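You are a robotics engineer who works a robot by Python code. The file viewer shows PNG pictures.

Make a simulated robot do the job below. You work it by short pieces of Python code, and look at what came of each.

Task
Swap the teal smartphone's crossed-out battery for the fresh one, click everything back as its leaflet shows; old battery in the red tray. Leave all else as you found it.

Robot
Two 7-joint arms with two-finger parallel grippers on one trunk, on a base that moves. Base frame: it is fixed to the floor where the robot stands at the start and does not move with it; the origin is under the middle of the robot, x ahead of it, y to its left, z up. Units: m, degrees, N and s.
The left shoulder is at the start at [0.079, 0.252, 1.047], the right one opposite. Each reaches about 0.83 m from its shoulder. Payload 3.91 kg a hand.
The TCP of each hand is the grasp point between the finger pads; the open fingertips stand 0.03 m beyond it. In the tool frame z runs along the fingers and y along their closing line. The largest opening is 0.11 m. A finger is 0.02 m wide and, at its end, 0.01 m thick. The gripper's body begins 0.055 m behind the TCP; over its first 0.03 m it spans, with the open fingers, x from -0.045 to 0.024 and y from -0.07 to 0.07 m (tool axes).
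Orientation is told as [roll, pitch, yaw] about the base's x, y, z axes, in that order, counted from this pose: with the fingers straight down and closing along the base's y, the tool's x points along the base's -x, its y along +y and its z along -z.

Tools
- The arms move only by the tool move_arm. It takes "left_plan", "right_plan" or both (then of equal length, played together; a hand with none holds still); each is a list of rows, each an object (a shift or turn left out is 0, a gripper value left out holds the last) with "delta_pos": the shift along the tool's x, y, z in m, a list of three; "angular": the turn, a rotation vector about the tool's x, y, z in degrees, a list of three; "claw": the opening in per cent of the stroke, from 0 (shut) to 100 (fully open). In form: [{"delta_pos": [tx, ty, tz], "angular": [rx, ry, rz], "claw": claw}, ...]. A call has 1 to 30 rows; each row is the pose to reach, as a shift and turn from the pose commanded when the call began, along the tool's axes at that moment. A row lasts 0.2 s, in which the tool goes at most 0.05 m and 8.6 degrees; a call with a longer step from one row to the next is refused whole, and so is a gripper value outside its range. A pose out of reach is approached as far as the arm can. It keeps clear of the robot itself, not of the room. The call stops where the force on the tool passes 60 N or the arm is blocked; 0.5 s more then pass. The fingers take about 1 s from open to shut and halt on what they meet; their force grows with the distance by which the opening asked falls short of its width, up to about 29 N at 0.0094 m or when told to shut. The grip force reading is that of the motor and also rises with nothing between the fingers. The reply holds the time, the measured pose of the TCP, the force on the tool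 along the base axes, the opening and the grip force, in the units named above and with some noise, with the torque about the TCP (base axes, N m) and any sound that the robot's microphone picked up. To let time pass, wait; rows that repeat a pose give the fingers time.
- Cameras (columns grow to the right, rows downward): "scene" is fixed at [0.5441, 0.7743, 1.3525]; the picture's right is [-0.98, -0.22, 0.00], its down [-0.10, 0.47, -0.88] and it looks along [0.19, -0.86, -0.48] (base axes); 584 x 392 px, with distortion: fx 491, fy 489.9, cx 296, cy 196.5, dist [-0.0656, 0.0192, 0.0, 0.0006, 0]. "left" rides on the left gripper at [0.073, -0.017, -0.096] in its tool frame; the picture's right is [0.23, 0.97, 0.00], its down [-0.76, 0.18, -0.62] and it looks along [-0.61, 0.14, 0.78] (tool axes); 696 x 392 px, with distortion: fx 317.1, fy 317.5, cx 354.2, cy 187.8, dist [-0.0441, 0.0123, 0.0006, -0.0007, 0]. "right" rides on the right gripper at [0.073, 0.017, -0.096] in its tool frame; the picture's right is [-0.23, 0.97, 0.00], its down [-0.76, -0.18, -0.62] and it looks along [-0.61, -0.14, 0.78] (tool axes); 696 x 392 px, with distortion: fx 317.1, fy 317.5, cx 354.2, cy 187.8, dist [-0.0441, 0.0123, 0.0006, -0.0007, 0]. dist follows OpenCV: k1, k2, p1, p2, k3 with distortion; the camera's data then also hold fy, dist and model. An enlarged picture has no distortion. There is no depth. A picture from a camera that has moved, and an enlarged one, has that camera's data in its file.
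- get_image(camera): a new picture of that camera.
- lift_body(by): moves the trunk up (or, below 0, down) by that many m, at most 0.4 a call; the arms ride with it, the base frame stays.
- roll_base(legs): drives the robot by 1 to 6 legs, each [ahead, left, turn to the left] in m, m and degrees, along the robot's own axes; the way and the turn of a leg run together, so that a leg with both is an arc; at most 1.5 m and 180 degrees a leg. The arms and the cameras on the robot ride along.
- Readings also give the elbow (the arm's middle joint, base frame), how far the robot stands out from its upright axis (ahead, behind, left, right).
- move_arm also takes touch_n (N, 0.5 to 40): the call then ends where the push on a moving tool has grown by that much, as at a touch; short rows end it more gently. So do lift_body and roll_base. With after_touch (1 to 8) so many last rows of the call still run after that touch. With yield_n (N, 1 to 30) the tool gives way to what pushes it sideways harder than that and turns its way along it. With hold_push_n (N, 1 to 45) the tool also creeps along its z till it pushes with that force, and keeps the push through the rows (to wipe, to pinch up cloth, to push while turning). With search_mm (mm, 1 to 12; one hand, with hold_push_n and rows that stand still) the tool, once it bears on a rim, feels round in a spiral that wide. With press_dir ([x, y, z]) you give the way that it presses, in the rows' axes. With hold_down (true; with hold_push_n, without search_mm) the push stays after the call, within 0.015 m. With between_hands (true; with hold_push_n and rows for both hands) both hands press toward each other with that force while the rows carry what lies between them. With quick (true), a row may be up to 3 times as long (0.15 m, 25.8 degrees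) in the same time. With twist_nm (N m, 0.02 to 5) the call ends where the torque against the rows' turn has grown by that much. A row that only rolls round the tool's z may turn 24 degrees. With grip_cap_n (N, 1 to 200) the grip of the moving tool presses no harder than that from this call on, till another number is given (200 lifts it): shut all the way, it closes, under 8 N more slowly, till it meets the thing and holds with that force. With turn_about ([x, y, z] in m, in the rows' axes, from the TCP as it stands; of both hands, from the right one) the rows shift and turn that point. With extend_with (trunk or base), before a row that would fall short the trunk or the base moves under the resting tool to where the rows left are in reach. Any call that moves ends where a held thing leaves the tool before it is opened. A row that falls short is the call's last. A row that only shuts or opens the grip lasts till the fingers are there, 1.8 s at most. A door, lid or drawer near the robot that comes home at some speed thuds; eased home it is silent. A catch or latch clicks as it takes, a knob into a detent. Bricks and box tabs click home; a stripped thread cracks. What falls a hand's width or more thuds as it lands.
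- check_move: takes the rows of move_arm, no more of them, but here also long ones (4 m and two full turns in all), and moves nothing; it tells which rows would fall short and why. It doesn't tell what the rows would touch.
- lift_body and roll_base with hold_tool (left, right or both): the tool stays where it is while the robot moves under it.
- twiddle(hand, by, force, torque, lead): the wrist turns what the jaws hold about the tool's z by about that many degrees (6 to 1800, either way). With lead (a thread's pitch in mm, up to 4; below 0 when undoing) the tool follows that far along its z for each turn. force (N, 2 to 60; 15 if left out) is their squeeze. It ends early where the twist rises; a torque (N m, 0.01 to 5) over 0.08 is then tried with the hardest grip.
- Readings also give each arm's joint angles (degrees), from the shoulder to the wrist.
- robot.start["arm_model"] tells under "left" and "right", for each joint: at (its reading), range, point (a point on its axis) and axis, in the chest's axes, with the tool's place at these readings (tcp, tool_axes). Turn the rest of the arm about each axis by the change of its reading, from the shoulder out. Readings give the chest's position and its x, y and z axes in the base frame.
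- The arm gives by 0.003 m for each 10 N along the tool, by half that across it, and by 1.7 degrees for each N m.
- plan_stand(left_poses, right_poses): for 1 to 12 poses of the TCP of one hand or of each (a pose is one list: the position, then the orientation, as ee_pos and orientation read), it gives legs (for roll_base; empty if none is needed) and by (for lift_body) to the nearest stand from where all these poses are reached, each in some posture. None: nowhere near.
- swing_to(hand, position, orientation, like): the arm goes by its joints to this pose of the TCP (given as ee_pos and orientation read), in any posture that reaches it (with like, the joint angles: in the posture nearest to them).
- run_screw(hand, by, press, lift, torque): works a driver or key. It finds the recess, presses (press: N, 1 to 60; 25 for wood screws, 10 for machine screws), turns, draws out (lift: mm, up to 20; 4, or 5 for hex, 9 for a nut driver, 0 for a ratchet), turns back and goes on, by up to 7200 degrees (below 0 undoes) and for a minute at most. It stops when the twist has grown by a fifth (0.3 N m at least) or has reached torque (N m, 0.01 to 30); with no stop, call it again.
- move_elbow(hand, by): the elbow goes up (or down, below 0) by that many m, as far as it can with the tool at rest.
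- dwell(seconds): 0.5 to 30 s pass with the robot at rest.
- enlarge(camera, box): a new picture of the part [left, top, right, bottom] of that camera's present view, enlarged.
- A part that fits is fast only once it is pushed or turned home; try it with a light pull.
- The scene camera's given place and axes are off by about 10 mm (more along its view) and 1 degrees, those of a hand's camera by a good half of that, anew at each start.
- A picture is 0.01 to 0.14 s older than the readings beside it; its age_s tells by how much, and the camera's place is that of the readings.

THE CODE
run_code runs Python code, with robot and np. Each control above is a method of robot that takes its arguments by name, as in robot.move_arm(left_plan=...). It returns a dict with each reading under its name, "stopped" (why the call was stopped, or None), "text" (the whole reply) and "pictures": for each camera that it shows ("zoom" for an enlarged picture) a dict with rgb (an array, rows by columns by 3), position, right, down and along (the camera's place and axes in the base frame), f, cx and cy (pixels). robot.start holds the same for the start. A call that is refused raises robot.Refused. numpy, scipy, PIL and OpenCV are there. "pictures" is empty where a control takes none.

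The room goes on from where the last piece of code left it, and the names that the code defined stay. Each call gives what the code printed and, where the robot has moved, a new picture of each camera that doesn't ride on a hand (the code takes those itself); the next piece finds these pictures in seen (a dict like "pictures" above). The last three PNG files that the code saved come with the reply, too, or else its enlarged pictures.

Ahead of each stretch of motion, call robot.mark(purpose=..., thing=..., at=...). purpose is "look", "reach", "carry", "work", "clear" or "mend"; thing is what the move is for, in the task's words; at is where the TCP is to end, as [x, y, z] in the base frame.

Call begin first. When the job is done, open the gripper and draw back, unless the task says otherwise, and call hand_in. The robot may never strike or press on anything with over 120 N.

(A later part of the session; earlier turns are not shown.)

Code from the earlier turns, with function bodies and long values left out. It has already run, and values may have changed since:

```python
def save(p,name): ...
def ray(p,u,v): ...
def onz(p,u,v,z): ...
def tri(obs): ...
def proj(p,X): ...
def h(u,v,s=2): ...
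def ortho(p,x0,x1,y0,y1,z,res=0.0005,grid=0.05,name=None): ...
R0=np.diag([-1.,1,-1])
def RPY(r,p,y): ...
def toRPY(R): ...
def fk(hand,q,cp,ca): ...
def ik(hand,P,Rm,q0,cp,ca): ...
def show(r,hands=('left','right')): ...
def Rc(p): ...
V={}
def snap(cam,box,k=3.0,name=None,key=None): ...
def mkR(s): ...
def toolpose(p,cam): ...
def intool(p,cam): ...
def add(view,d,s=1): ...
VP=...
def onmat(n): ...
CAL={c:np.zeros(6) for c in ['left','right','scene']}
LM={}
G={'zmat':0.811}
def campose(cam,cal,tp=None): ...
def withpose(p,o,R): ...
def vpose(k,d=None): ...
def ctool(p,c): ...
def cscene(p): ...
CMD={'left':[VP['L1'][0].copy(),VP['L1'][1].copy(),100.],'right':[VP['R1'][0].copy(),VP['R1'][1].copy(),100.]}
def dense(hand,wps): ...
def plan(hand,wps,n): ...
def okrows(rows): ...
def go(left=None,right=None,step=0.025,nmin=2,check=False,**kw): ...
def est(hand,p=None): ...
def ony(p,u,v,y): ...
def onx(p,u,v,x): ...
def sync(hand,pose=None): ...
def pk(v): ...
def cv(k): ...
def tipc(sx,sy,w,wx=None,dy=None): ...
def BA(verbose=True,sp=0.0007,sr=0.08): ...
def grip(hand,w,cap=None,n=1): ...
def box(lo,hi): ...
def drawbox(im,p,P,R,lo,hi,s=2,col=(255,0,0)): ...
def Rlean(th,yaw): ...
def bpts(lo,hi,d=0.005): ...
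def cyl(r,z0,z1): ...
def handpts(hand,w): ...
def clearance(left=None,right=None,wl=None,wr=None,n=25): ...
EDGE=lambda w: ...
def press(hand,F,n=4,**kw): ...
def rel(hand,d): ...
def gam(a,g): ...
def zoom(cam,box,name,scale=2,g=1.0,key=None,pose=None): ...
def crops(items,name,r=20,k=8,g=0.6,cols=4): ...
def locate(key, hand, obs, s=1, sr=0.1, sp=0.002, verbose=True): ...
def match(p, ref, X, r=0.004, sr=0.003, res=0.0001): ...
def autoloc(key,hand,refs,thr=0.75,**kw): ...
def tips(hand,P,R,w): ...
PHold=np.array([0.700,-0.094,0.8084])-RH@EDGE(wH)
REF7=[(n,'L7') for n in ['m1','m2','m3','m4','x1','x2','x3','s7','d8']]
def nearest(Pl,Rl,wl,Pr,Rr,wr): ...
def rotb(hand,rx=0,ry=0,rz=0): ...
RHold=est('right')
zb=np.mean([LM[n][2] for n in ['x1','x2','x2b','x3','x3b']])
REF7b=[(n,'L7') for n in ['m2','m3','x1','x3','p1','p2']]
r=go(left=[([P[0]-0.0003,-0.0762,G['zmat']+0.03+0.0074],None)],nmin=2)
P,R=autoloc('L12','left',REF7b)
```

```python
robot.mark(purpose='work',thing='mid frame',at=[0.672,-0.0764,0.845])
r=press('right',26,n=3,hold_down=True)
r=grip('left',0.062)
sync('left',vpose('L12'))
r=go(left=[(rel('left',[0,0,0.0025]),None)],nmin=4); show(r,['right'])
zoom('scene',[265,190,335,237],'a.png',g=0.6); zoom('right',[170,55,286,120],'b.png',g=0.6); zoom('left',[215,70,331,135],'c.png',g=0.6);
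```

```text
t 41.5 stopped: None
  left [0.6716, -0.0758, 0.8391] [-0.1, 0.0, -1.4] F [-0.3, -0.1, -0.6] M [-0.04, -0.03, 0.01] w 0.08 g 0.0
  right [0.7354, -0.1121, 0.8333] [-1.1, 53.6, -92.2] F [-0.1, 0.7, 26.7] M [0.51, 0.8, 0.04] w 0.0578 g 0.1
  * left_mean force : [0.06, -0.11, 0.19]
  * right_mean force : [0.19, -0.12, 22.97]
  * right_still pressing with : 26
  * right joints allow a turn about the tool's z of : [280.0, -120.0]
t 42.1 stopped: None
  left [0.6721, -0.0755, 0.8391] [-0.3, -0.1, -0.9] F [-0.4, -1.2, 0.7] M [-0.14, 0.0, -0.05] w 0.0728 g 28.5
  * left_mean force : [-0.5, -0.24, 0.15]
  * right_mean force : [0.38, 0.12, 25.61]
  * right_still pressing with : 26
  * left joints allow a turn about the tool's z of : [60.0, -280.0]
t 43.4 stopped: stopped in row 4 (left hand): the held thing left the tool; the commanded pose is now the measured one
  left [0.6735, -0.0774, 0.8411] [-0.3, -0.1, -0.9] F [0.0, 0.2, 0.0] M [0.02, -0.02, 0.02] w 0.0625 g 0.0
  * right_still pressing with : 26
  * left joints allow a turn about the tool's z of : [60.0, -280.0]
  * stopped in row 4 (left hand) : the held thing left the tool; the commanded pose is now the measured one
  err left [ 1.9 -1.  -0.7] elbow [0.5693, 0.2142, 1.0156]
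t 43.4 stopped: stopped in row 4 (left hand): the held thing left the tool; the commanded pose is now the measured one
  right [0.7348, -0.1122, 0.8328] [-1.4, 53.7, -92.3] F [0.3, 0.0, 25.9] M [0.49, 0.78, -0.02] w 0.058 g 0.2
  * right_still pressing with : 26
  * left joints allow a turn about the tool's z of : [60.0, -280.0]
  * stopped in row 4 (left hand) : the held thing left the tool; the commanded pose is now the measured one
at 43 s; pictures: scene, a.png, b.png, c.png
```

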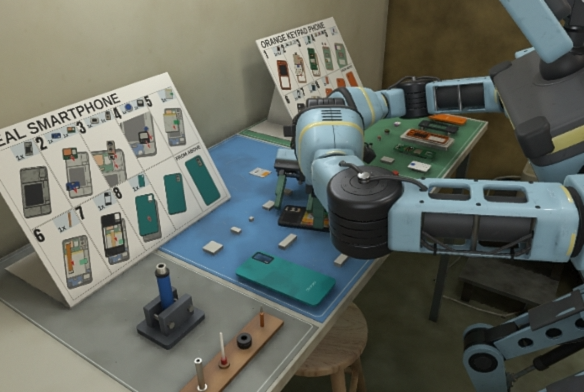

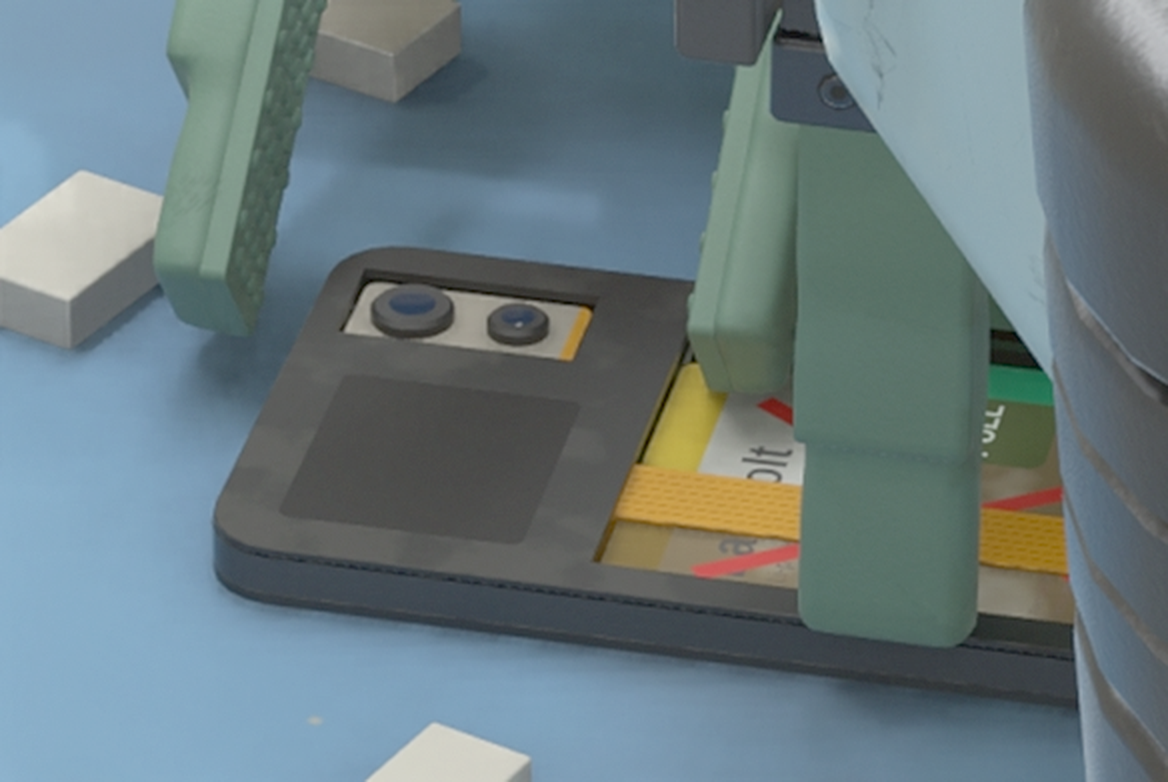

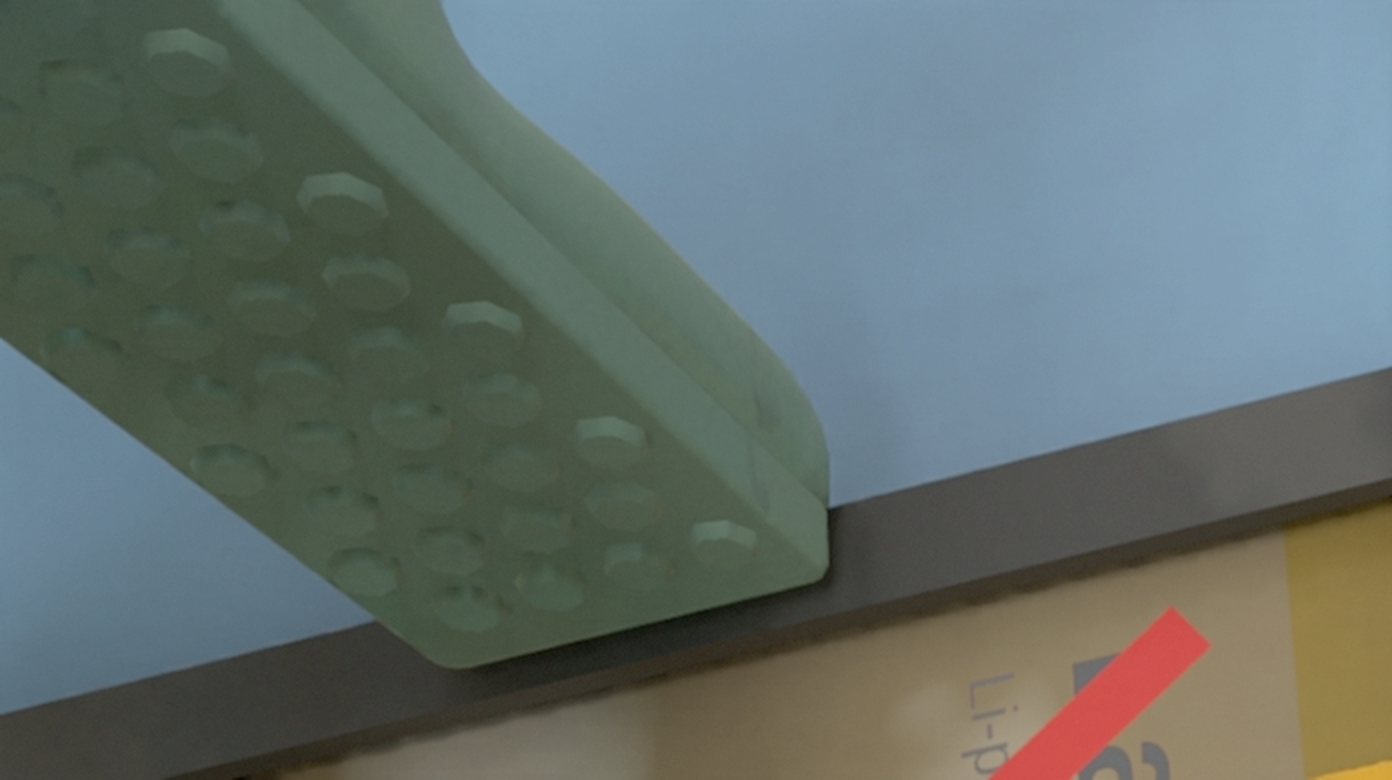

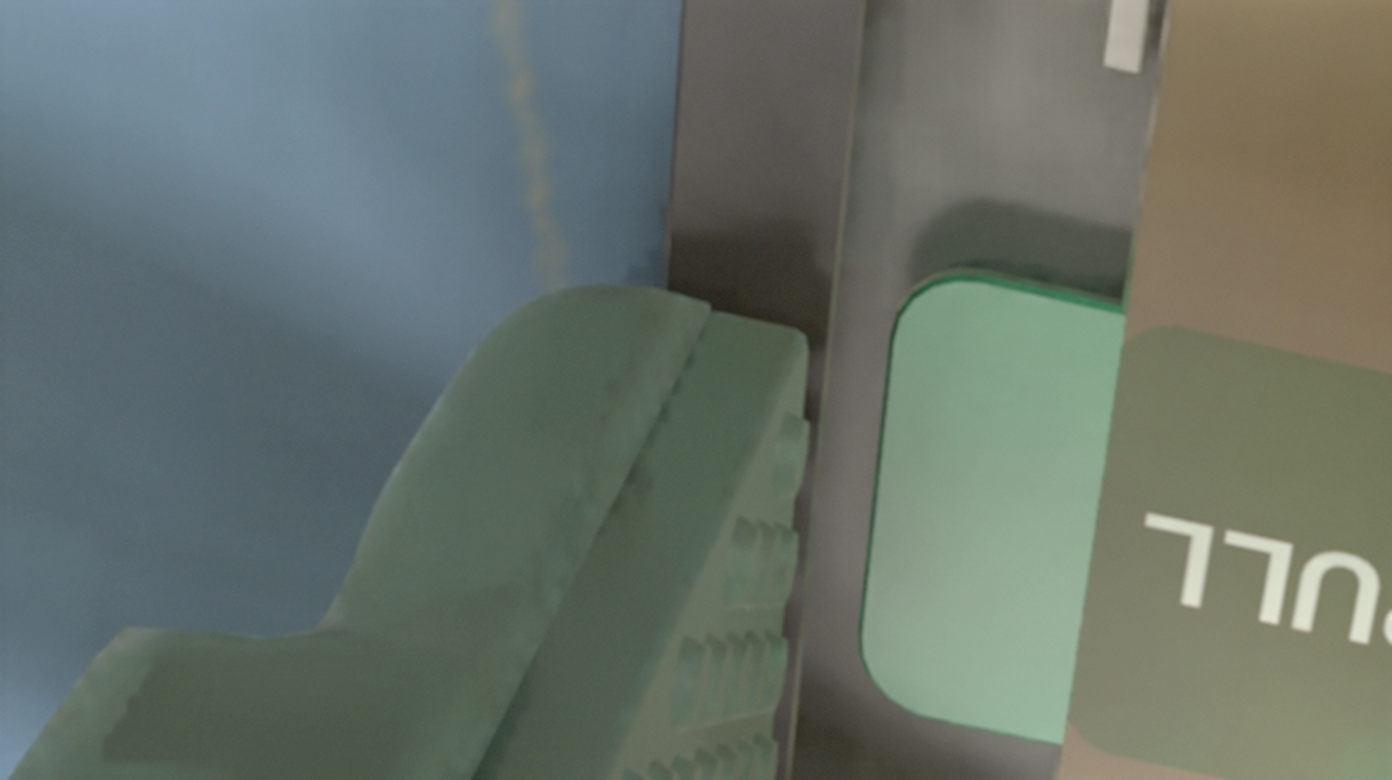

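```python
def ctl(p,c): return withpose(p,*campose(c,CAL[c],(np.zeros(3),R0)))
a=ctl(V['L4'],'left')
for k in ['L5','LC']:
    b=ctl(V[k],'left'); b5=ctl(V['L5'],'left')
    for uv in [(770,45),(375,664),(700,25)]:
        X=onz(b5,*uv,-0.026); _,sc,Y=match(b,a,X,res=0.00005); print(k,((Y-X)*1000).round(2),round(sc,2))
snap('left',[170,0,560,250],3,None,'L13'); VP['L13']=est('left',V['L13'])
P,R=autoloc('L13','left',REF7b); print(tips('left',P,R,0.0625))
ortho(cv('L7'),0.62,0.72,-0.12,-0.03,zb,res=0.0001,grid=0.005,name='a.png');
# flex strip top: edges seen from the left and right cameras
for z in (0.8085,0.809,0.8093): print(z,[onz(cv('L7'),*uv,z)[:2] for uv in [(677,99),(765,122),(547,579),(613,590)]],[onz(cv('R6'),*uv,z)[:2] for uv in [(357,278),(357,227),(702,204),(696,152)]],[onz(cv('S7'),*h(*uv),z)[:2] for uv in [(600,430),(572,492)]])
zoom('left',[345,150,461,215],'b.png',g=0.6);zoom('right',[250,95,366,160],'c.png',g=0.6);
```

```text
L5 [-0.05  0.    0.  ] 0.98
L5 [-0.1  0.   0. ] 0.92
L5 [-0.1   0.05  0.  ] 0.99
LC [0. 0. 0.] 0.99
LC [-0.25  1.1   0.  ] 0.28
LC [0. 0. 0.] 1.0
L13 [ 0.6721 -0.0762  0.8421] [-0.27 -0.11 -1.07] d [-0.1  1.1  0.9] res 1.4 n 6
   [('m2', 0.94), ('m3', 0.99), ('x1', 0.96), ('x3', 0.99), ('p1', 0.98), ('p2', 0.99)]
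[np.float64(10.37), np.float64(10.41), np.float64(10.07), np.float64(10.1)]
0.8085 [array([ 0.6306, -0.0694]), array([ 0.6309, -0.0575]), array([ 0.7106, -0.0711]), array([ 0.7107, -0.059 ])] [array([ 0.6298, -0.0695]), array([ 0.6299, -0.0573]), array([ 0.7096, -0.0711]), array([ 0.7096, -0.0591])] [array([ 0.71  , -0.0721]), array([ 0.7104, -0.0596])]
0.809 [array([ 0.6305, -0.0695]), array([ 0.6308, -0.0576]), array([ 0.7102, -0.0712]), array([ 0.7103, -0.0591])] [array([ 0.6302, -0.0698]), array([ 0.6303, -0.0576]), array([ 0.7098, -0.0714]), array([ 0.7098, -0.0594])] [array([ 0.7099, -0.0713]), array([ 0.7103, -0.0588])]
0.8093 [array([ 0.6304, -0.0695]), array([ 0.6307, -0.0576]), array([ 0.71  , -0.0712]), array([ 0.7101, -0.0591])] [array([ 0.6304, -0.0699]), array([ 0.6306, -0.0578]), array([ 0.7099, -0.0716]), array([ 0.7099, -0.0596])] [array([ 0.7098, -0.0708]), array([ 0.7102, -0.0584])]
at 43 s; pictures: a.png, b.png, c.png
```

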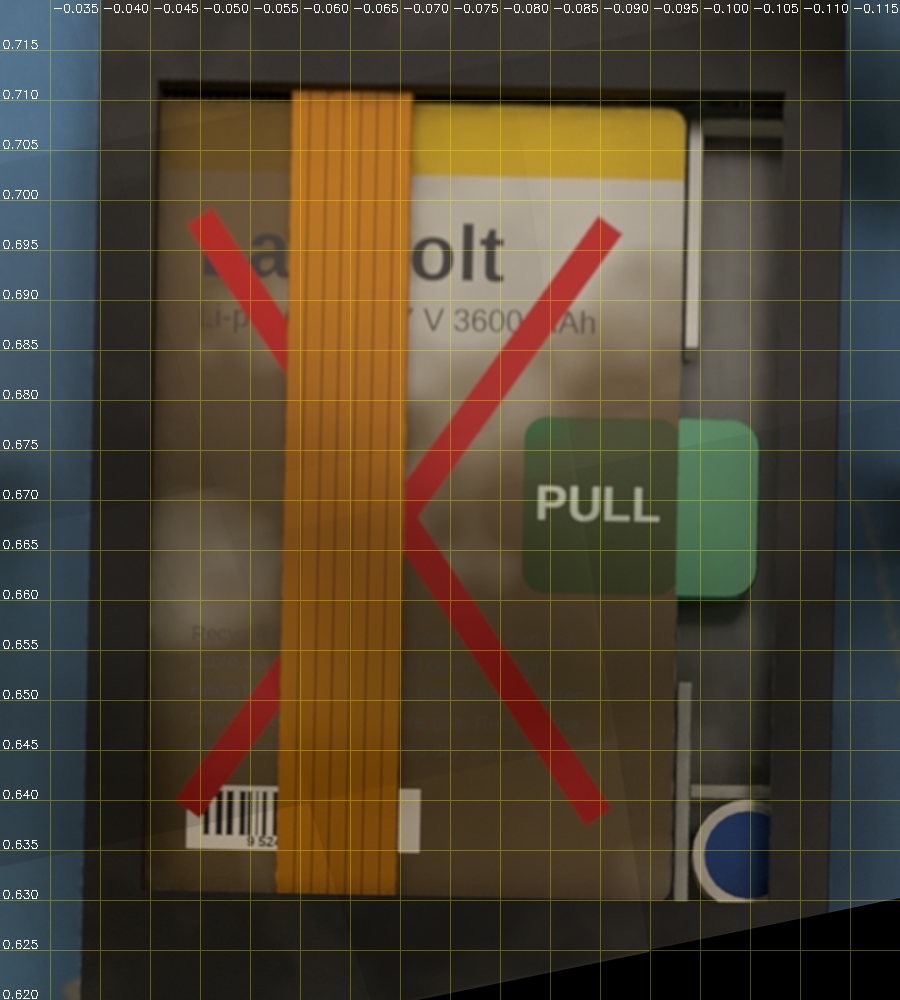

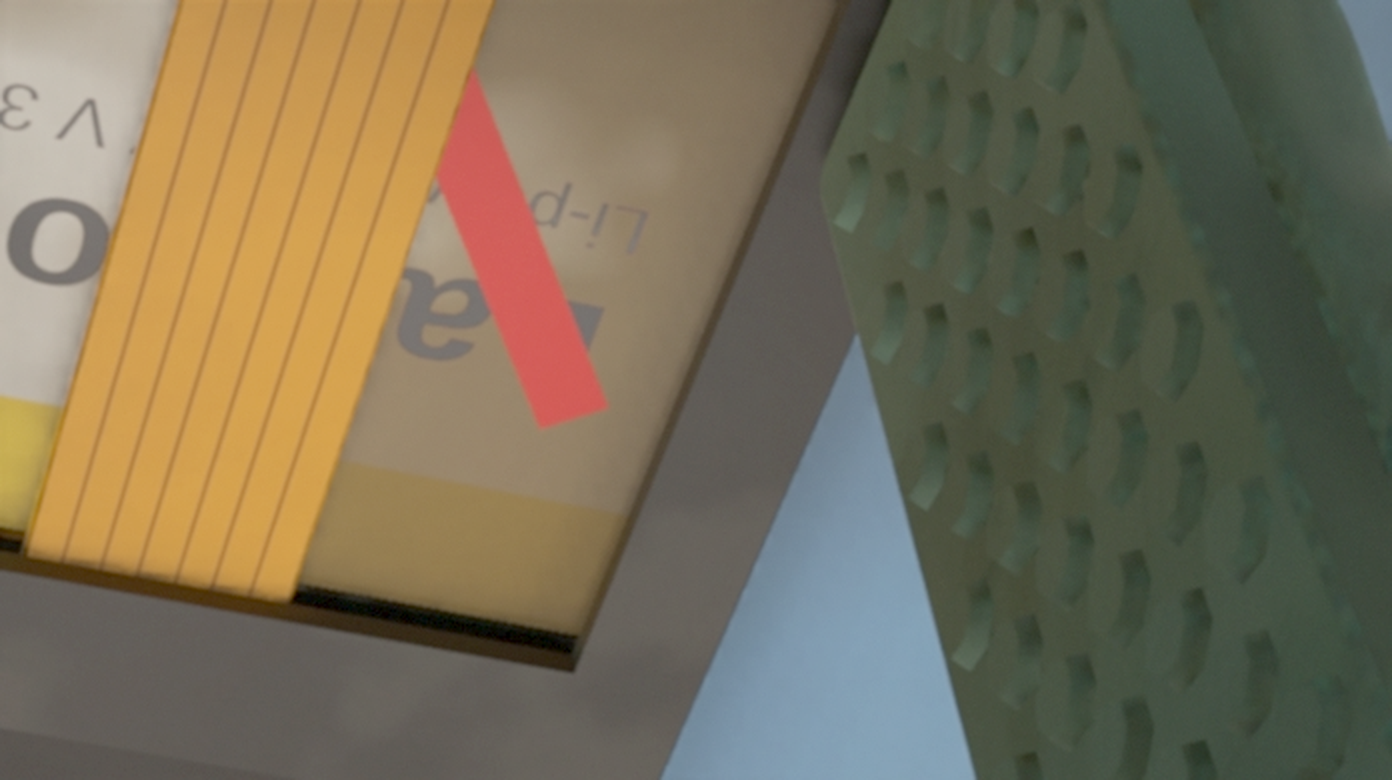

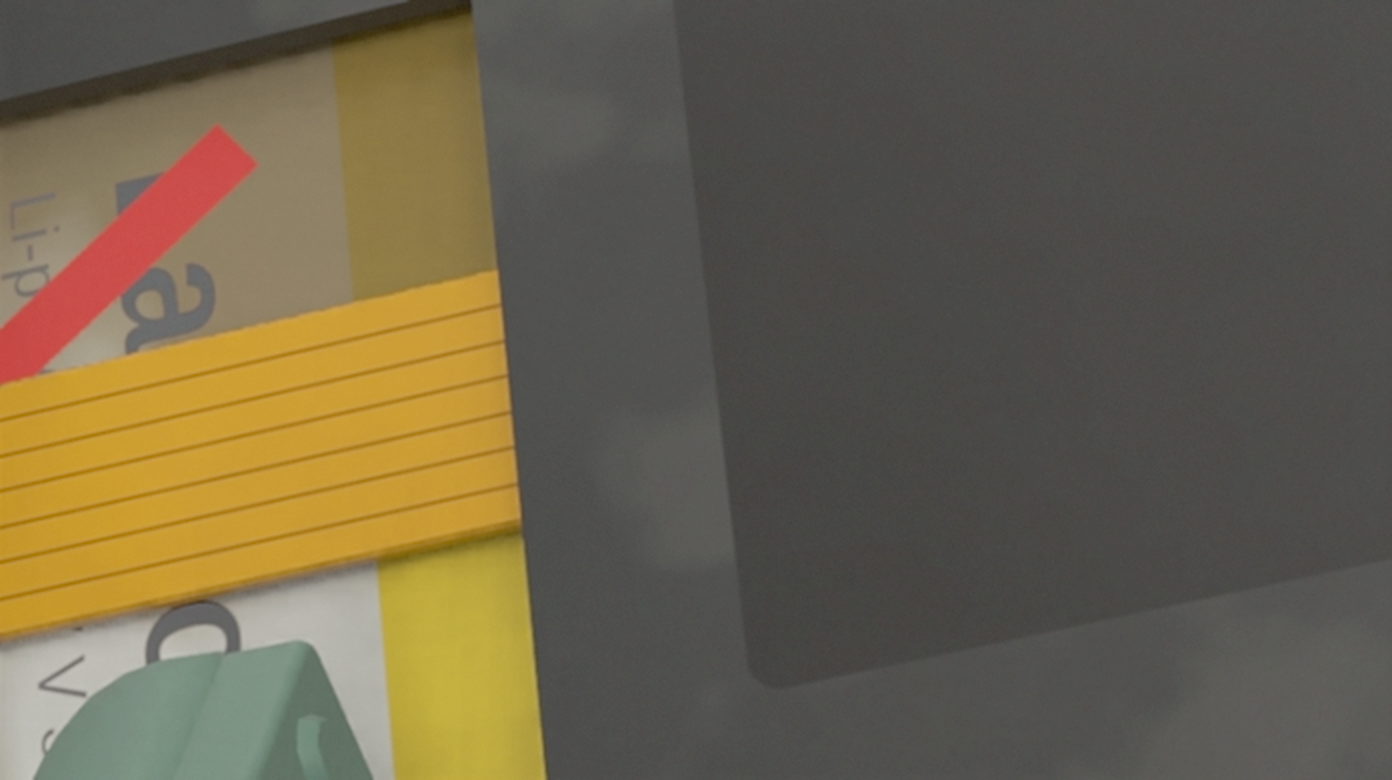

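```python
robot.mark(purpose='mend',thing='mid frame, by its left rail',at=[0.672,-0.0423,0.8386])
sync('left',vpose('L13'))
r=go(left=[([0.672,-0.062,0.846],None),([0.672,-0.0422,0.843],RPY(0,0,-1.1),0.009)],nmin=5)
snap('left',[170,0,560,250],3,'a.png','L14'); VP['L14']=est('left',V['L14'])
P,R=autoloc('L14','left',REF7b); print(tips('left',P,R,0.009))
zoom('right',[170,55,344,153],'b.png',g=0.6);
```

```text
t 44.8 stopped: None
  left [0.6727, -0.0425, 0.8427] [0.0, 0.1, -0.9] F [-0.2, -0.1, 0.1] M [0.02, -0.01, -0.03] w 0.0086 g 0.1
  * right_still pressing with : 26
  * left joints allow a turn about the tool's z of : [60.0, -280.0]
  err left [ 0.7 -0.3 -0.3] elbow [0.568, 0.2457, 1.0198]
L14 [ 0.6724 -0.0416  0.8425] [ 0.01  0.09 -0.95] d [ 0.2  1.2 -0.2] res 2.2 n 4
   [('m2', 0.9), ('m3', -0.07), ('x1', 0.96), ('x3', 0.47), ('p1', 0.98), ('p2', 0.98)]
[np.float64(10.64), np.float64(10.61), np.float64(10.64), np.float64(10.61)]
at 45 s; pictures: scene, a.png, b.png
```

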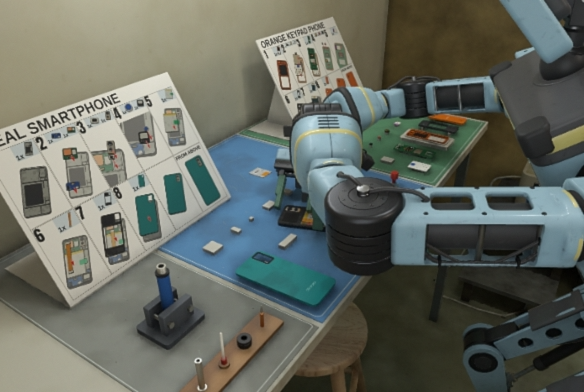

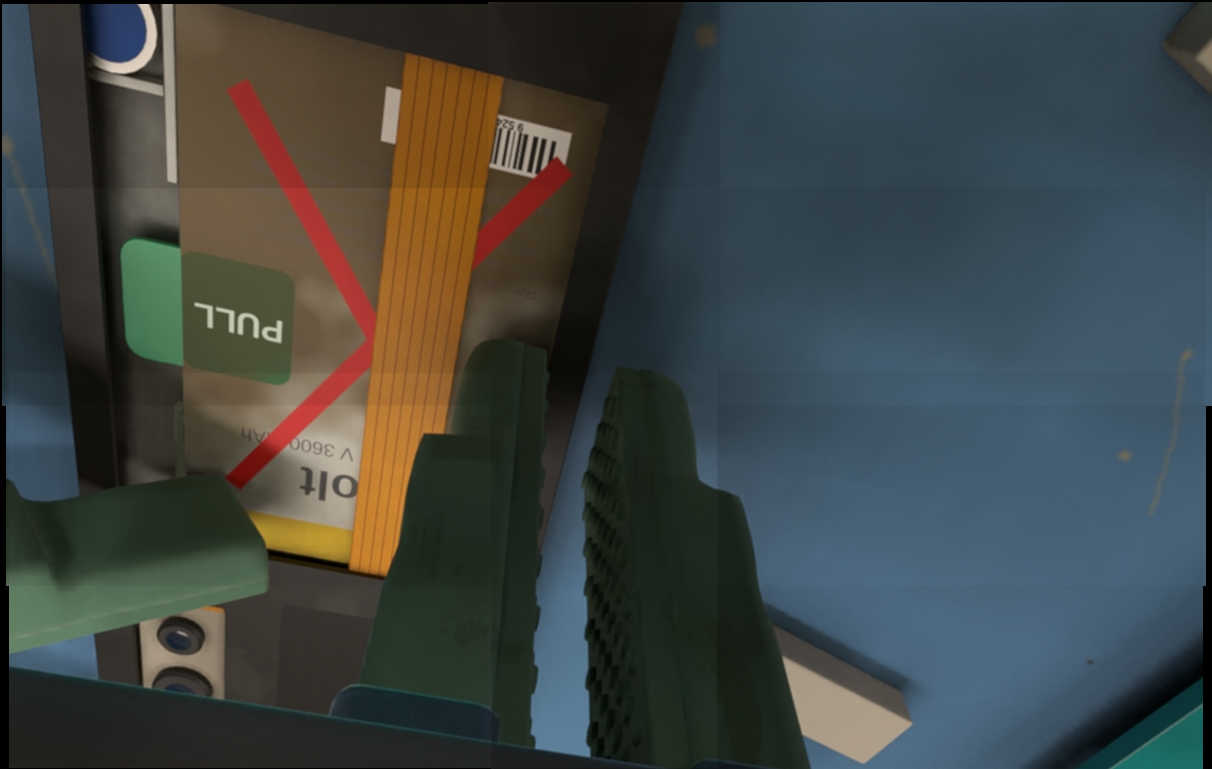

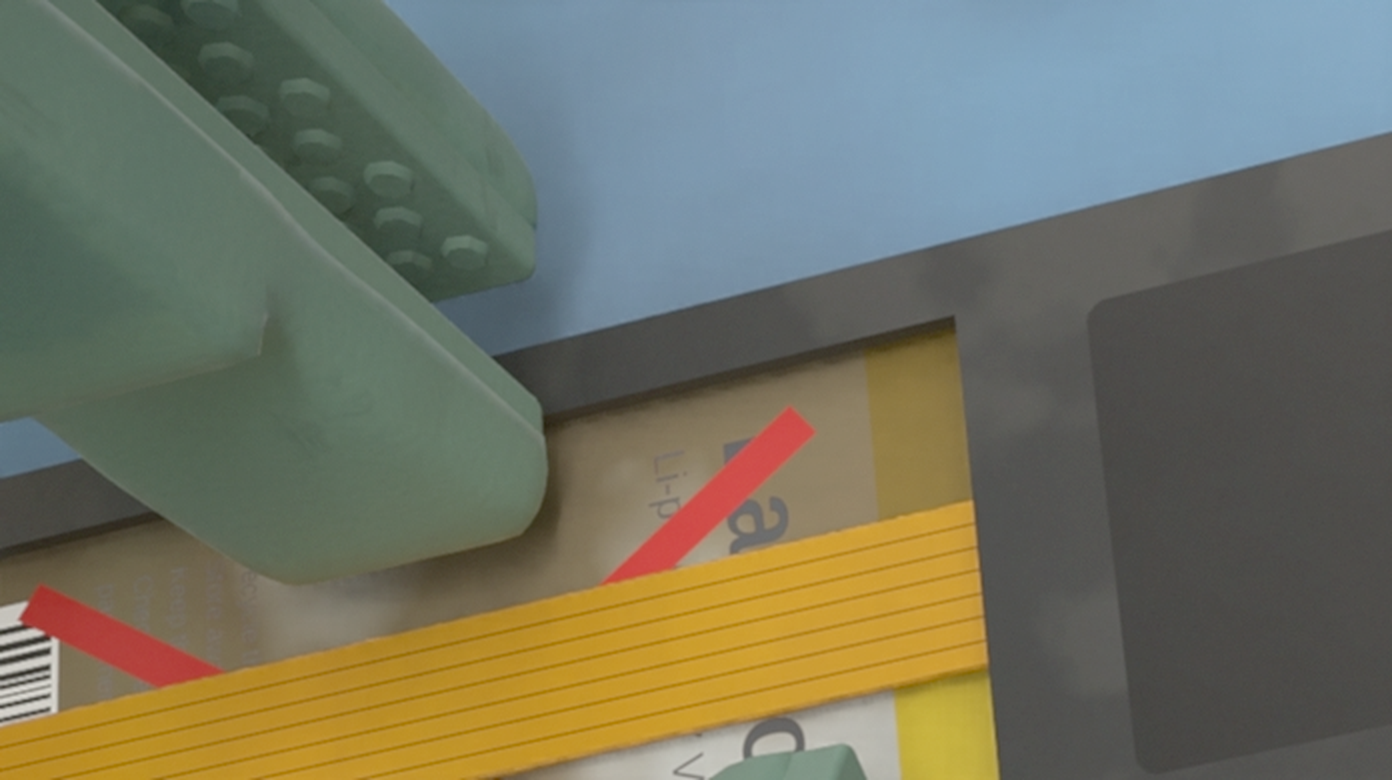

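```python
sync('left',vpose('L14'))
r=go(left=[(rel('left',[0,-0.0008,-0.0008]),None),(rel('left',[0,-0.0008,-0.0058]),None)],nmin=5,touch_n=2)
snap('left',[170,0,460,250],3,'a.png','L15'); VP['L15']=est('left',V['L15'])
P,R=autoloc('L15','left',REF7b); print(tips('left',P,R,0.009))
zoom('right',[170,55,344,153],'b.png',g=0.6);
```

```text
t 46.5 stopped: stopped in row 5 (left hand): the force on the tool changed by as much as was asked; the commanded pose now lies on the row's line, as far along as the tool got
  left [0.6721, -0.043, 0.8383] [0.0, 0.1, -0.9] F [-0.8, -0.2, 1.0] M [-0.02, 0.02, 0.01] w 0.0087 g 0.2
  * right_still pressing with : 26
  * left joints allow a turn about the tool's z of : [60.0, -280.0]
  * stopped in row 5 (left hand) : the force on the tool changed by as much as was asked; the commanded pose now lies on the row's line, as far along as the tool got
  err left [-0.3 -0.6  1.6] elbow [0.5682, 0.2482, 1.0131]
L15 [ 0.6713 -0.0433  0.8385] [-0.    0.1  -0.93] d [-0.3  0.9 -0.4] res 2.2 n 4
   [('m2', 0.9), ('m3', -0.03), ('x1', 0.96), ('x3', 0.24), ('p1', 0.98), ('p2', 0.99)]
[np.float64(6.58), np.float64(6.55), np.float64(6.58), np.float64(6.55)]
at 46 s; pictures: scene, a.png, b.png
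```

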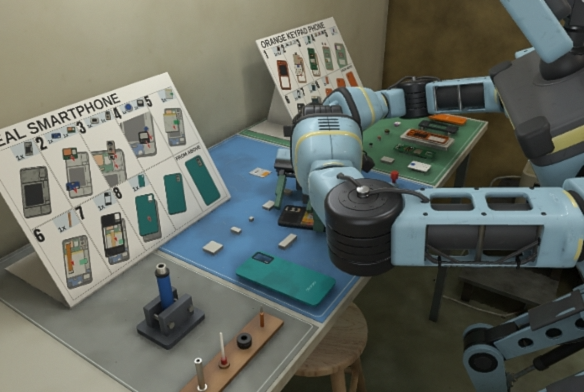

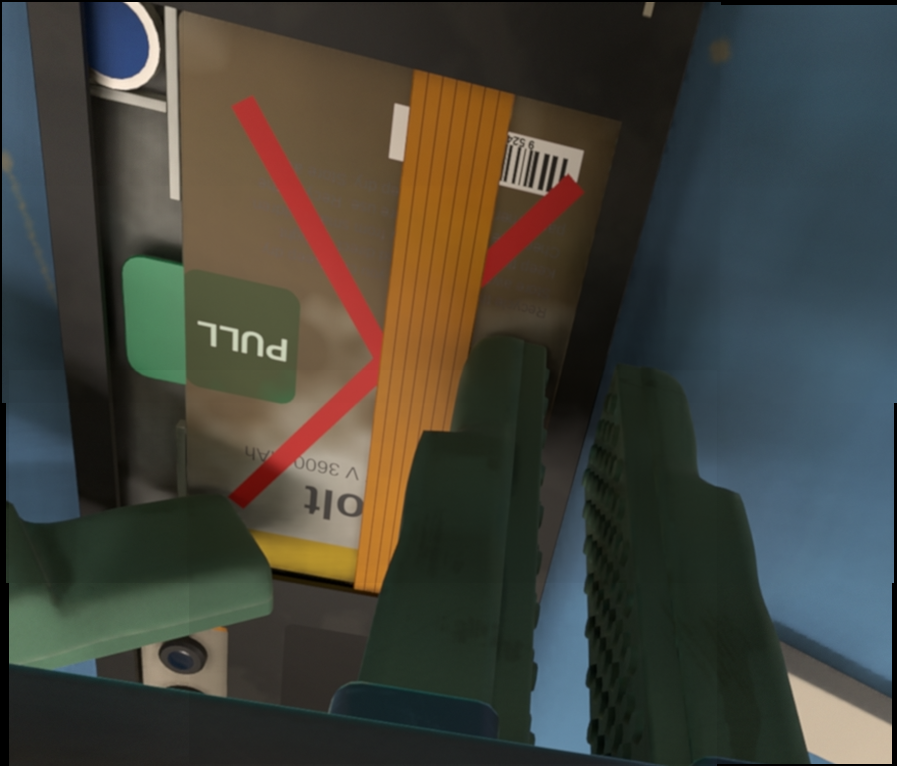

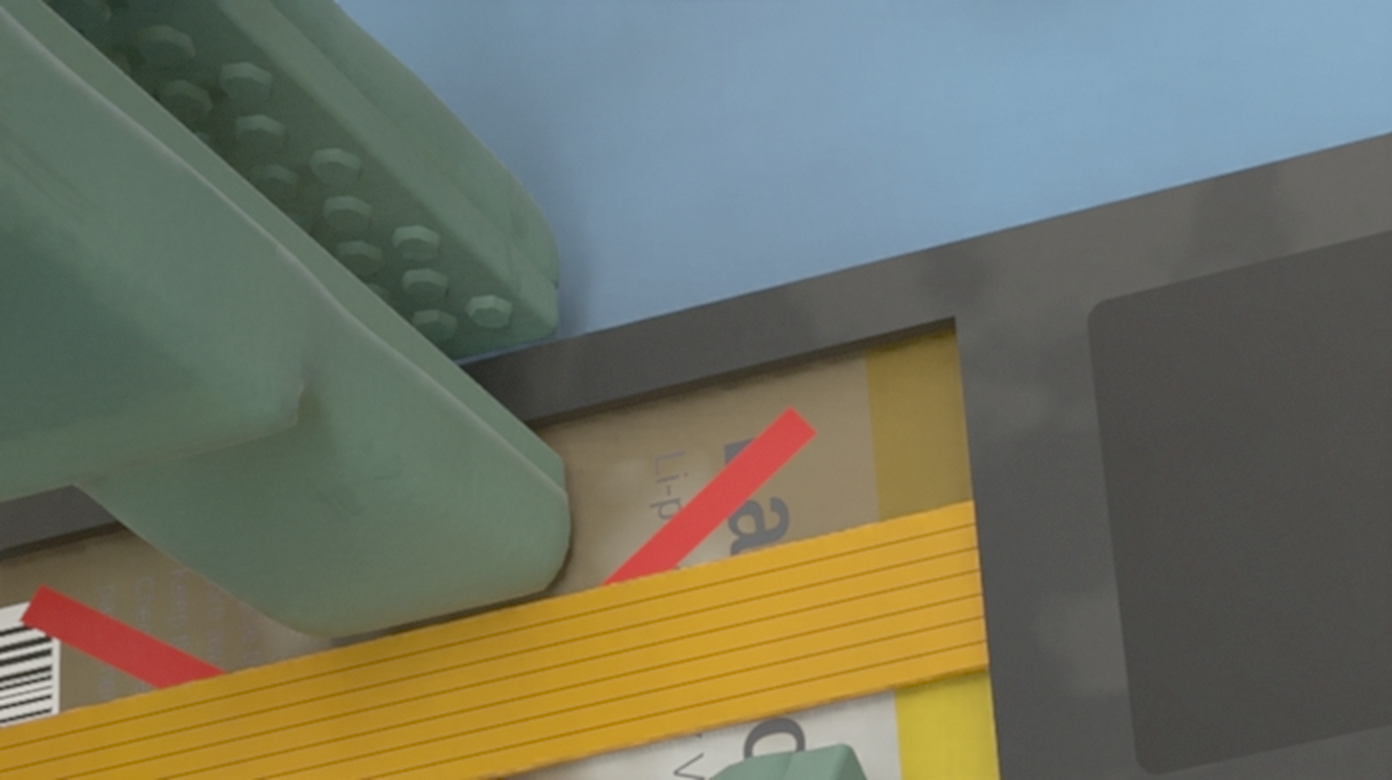

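```python
sync('left',vpose('L15'))
r=robot.move_arm(left_plan=[{'delta_pos':[0,0.0005,0],'claw':0},{'delta_pos':[0,0.0005,0],'claw':0}],grip_cap_n=24); show(r); CMD['left'][2]=0; CMD['left'][0]=rel('left',[0,0.0005,0])
robot.mark(purpose='work',thing='mid frame',at=[0.672,-0.0426,0.843])
r=go(left=[(rel('left',[0,0.0004,0.0035]),rotb('left',-0.8))],nmin=5); show(r,['right'])
zoom('scene',[265,190,335,237],'a.png',g=0.6); zoom('right',[100,50,430,240],'b.png',g=0.6); zoom('left',[200,20,500,190],'c.png',g=0.6);
```

```text
t 47.4 stopped: None
  left [0.672, -0.0425, 0.8383] [0.1, 0.0, -0.8] F [-0.2, -0.2, 2.3] M [0.07, 0.05, 0.03] w 0.0051 g 28.9
  right [0.7347, -0.1121, 0.8329] [-1.3, 53.7, -92.3] F [-0.2, -0.1, 23.8] M [0.46, 0.71, -0.03] w 0.0578 g 0.0
  * right_still pressing with : 26
  * left joints allow a turn about the tool's z of : [60.0, -280.0]
t 48.7 stopped: None
  left [0.6718, -0.0424, 0.8404] [-0.5, -0.2, -0.8] F [0.0, 0.4, 0.4] M [-0.02, 0.02, 0.01] w 0.0047 g 27.9
  * right_still pressing with : 26
  * left joints allow a turn about the tool's z of : [60.0, -280.0]
  * heard : pop
  err left [ 0.5 -0.  -1.6] elbow [0.5667, 0.2517, 1.0109]
t 48.7 stopped: None
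  right [0.7348, -0.1122, 0.8328] [-1.3, 53.7, -92.3] F [0.3, 0.8, 25.0] M [0.51, 0.74, 0.01] w 0.058 g 0.3
  * right_still pressing with : 26
  * left joints allow a turn about the tool's z of : [60.0, -280.0]
  * heard : pop
at 49 s; pictures: scene, a.png, b.png, c.png
```

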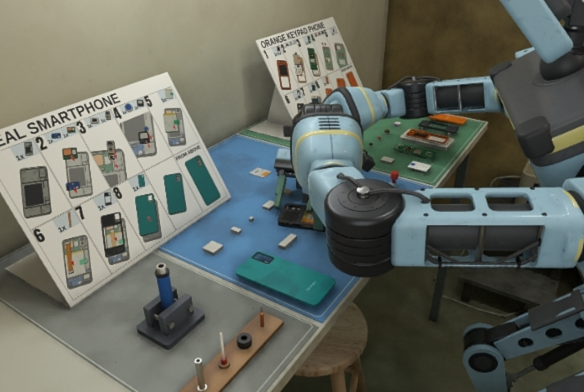

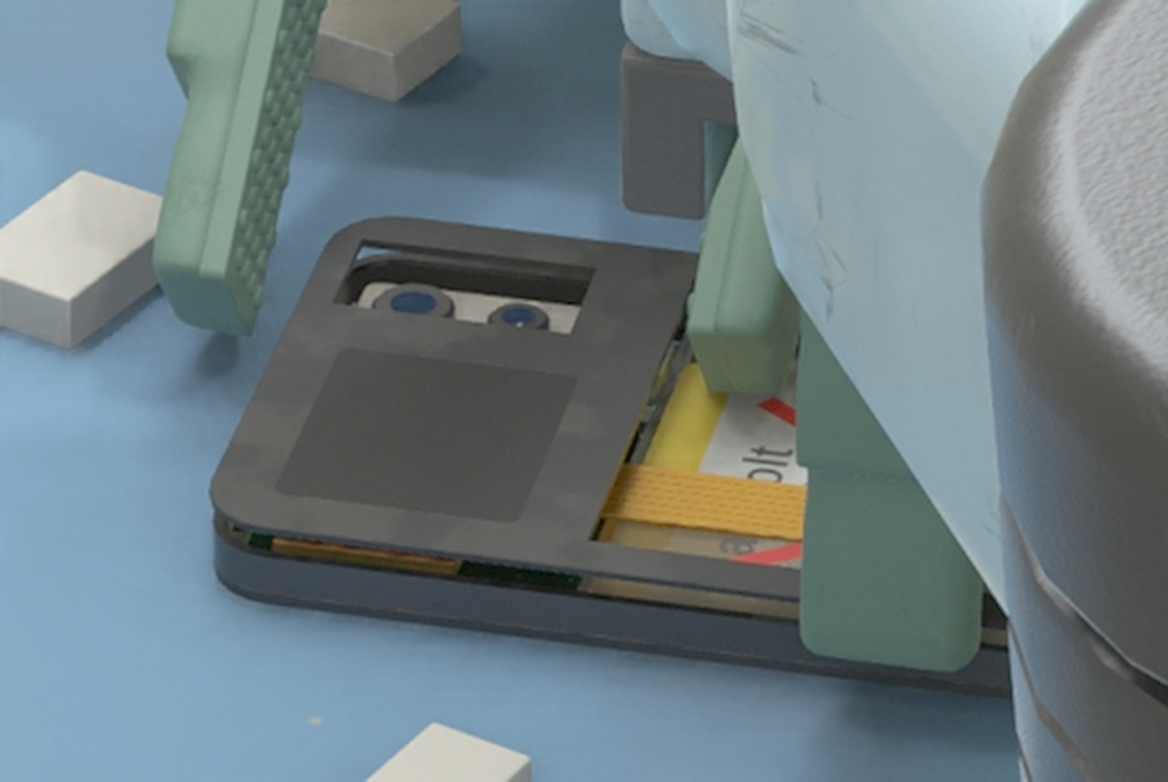

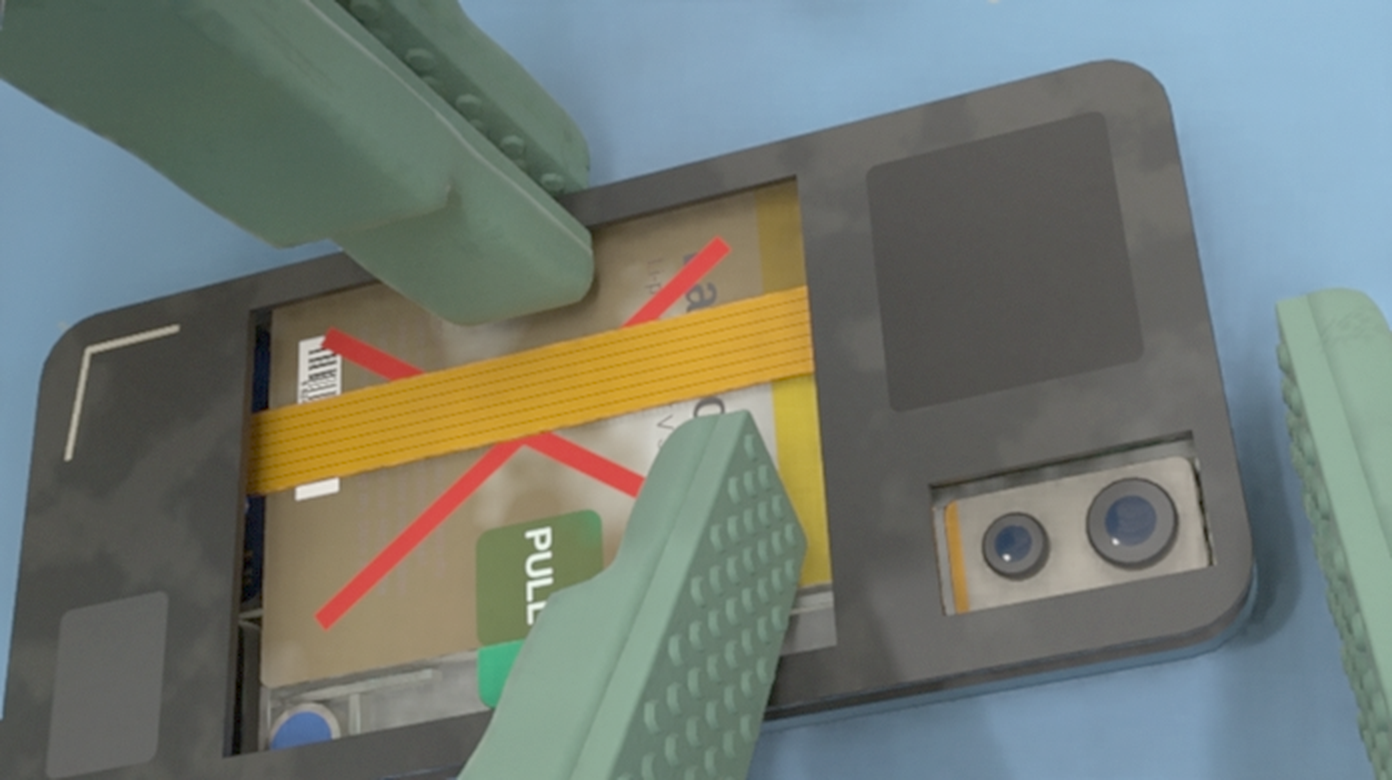

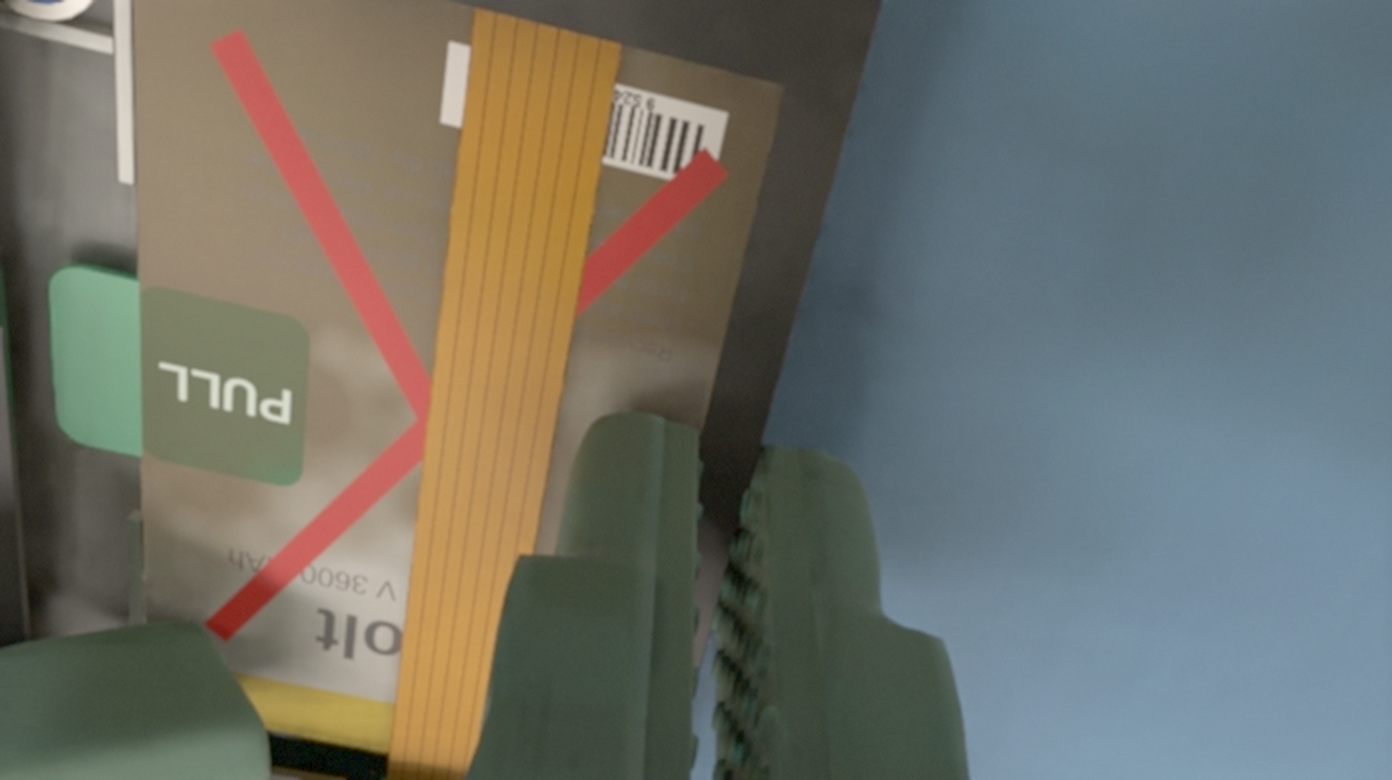

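```python
robot.mark(purpose='clear',thing='smartphone body',at=[0.735,-0.135,0.868])
CMD['right'][0]=np.array([0.7340,-0.1118,0.823]); CMD['right'][1]=RHold[1]
r=go(right=[(rel('right',[0,0,0.026]),None),(rel('right',[0,-0.022,0.05]),None)],step=0.014)
robot.mark(purpose='carry',thing='mid frame',at=[0.6755,0.0653,0.84])
sync('left')
r=go(left=[(rel('left',[0,0.003,0.010]),None),([0.674,0.02,0.857],RPY(0,0,-9)),([0.6755,0.0645,0.850],RPY(0,0,-15)),([0.6755,0.0653,0.845],None)],step=0.016)
snap('left',[60,0,690,255],2,'a.png','L16'); VP['L16']=est('left',V['L16']); print(VP['L16'][0])
snap('right',[60,40,460,285],3,'b.png','R16'); VP['R16']=est('right',V['R16']); print(VP['R16'][0])
```

```text
t 50.0 stopped: None
  right [0.735, -0.1348, 0.8676] [0.1, 52.1, -91.0] F [0.4, -0.2, -0.4] M [-0.01, 0.02, 0.0] w 0.058 g 0.0
  * right joints allow a turn about the tool's z of : [280.0, -120.0]
  err right [ 1.  -1.  -5.4] elbow [0.5002, -0.4875, 0.9657]
t 52.6 stopped: None
  left [0.6746, 0.066, 0.8444] [-0.5, -0.1, -15.2] F [-0.3, 0.1, 0.1] M [-0.02, 0.02, -0.02] w 0.0047 g 27.6
  * left joints allow a turn about the tool's z of : [40.0, -300.0]
  err left [-0.9  0.7 -0.6] elbow [0.5421, 0.3434, 1.0153]
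[0.6742 0.0654 0.8449]
[ 0.735  -0.1351  0.8672]
at 53 s; pictures: scene, a.png, b.png
```

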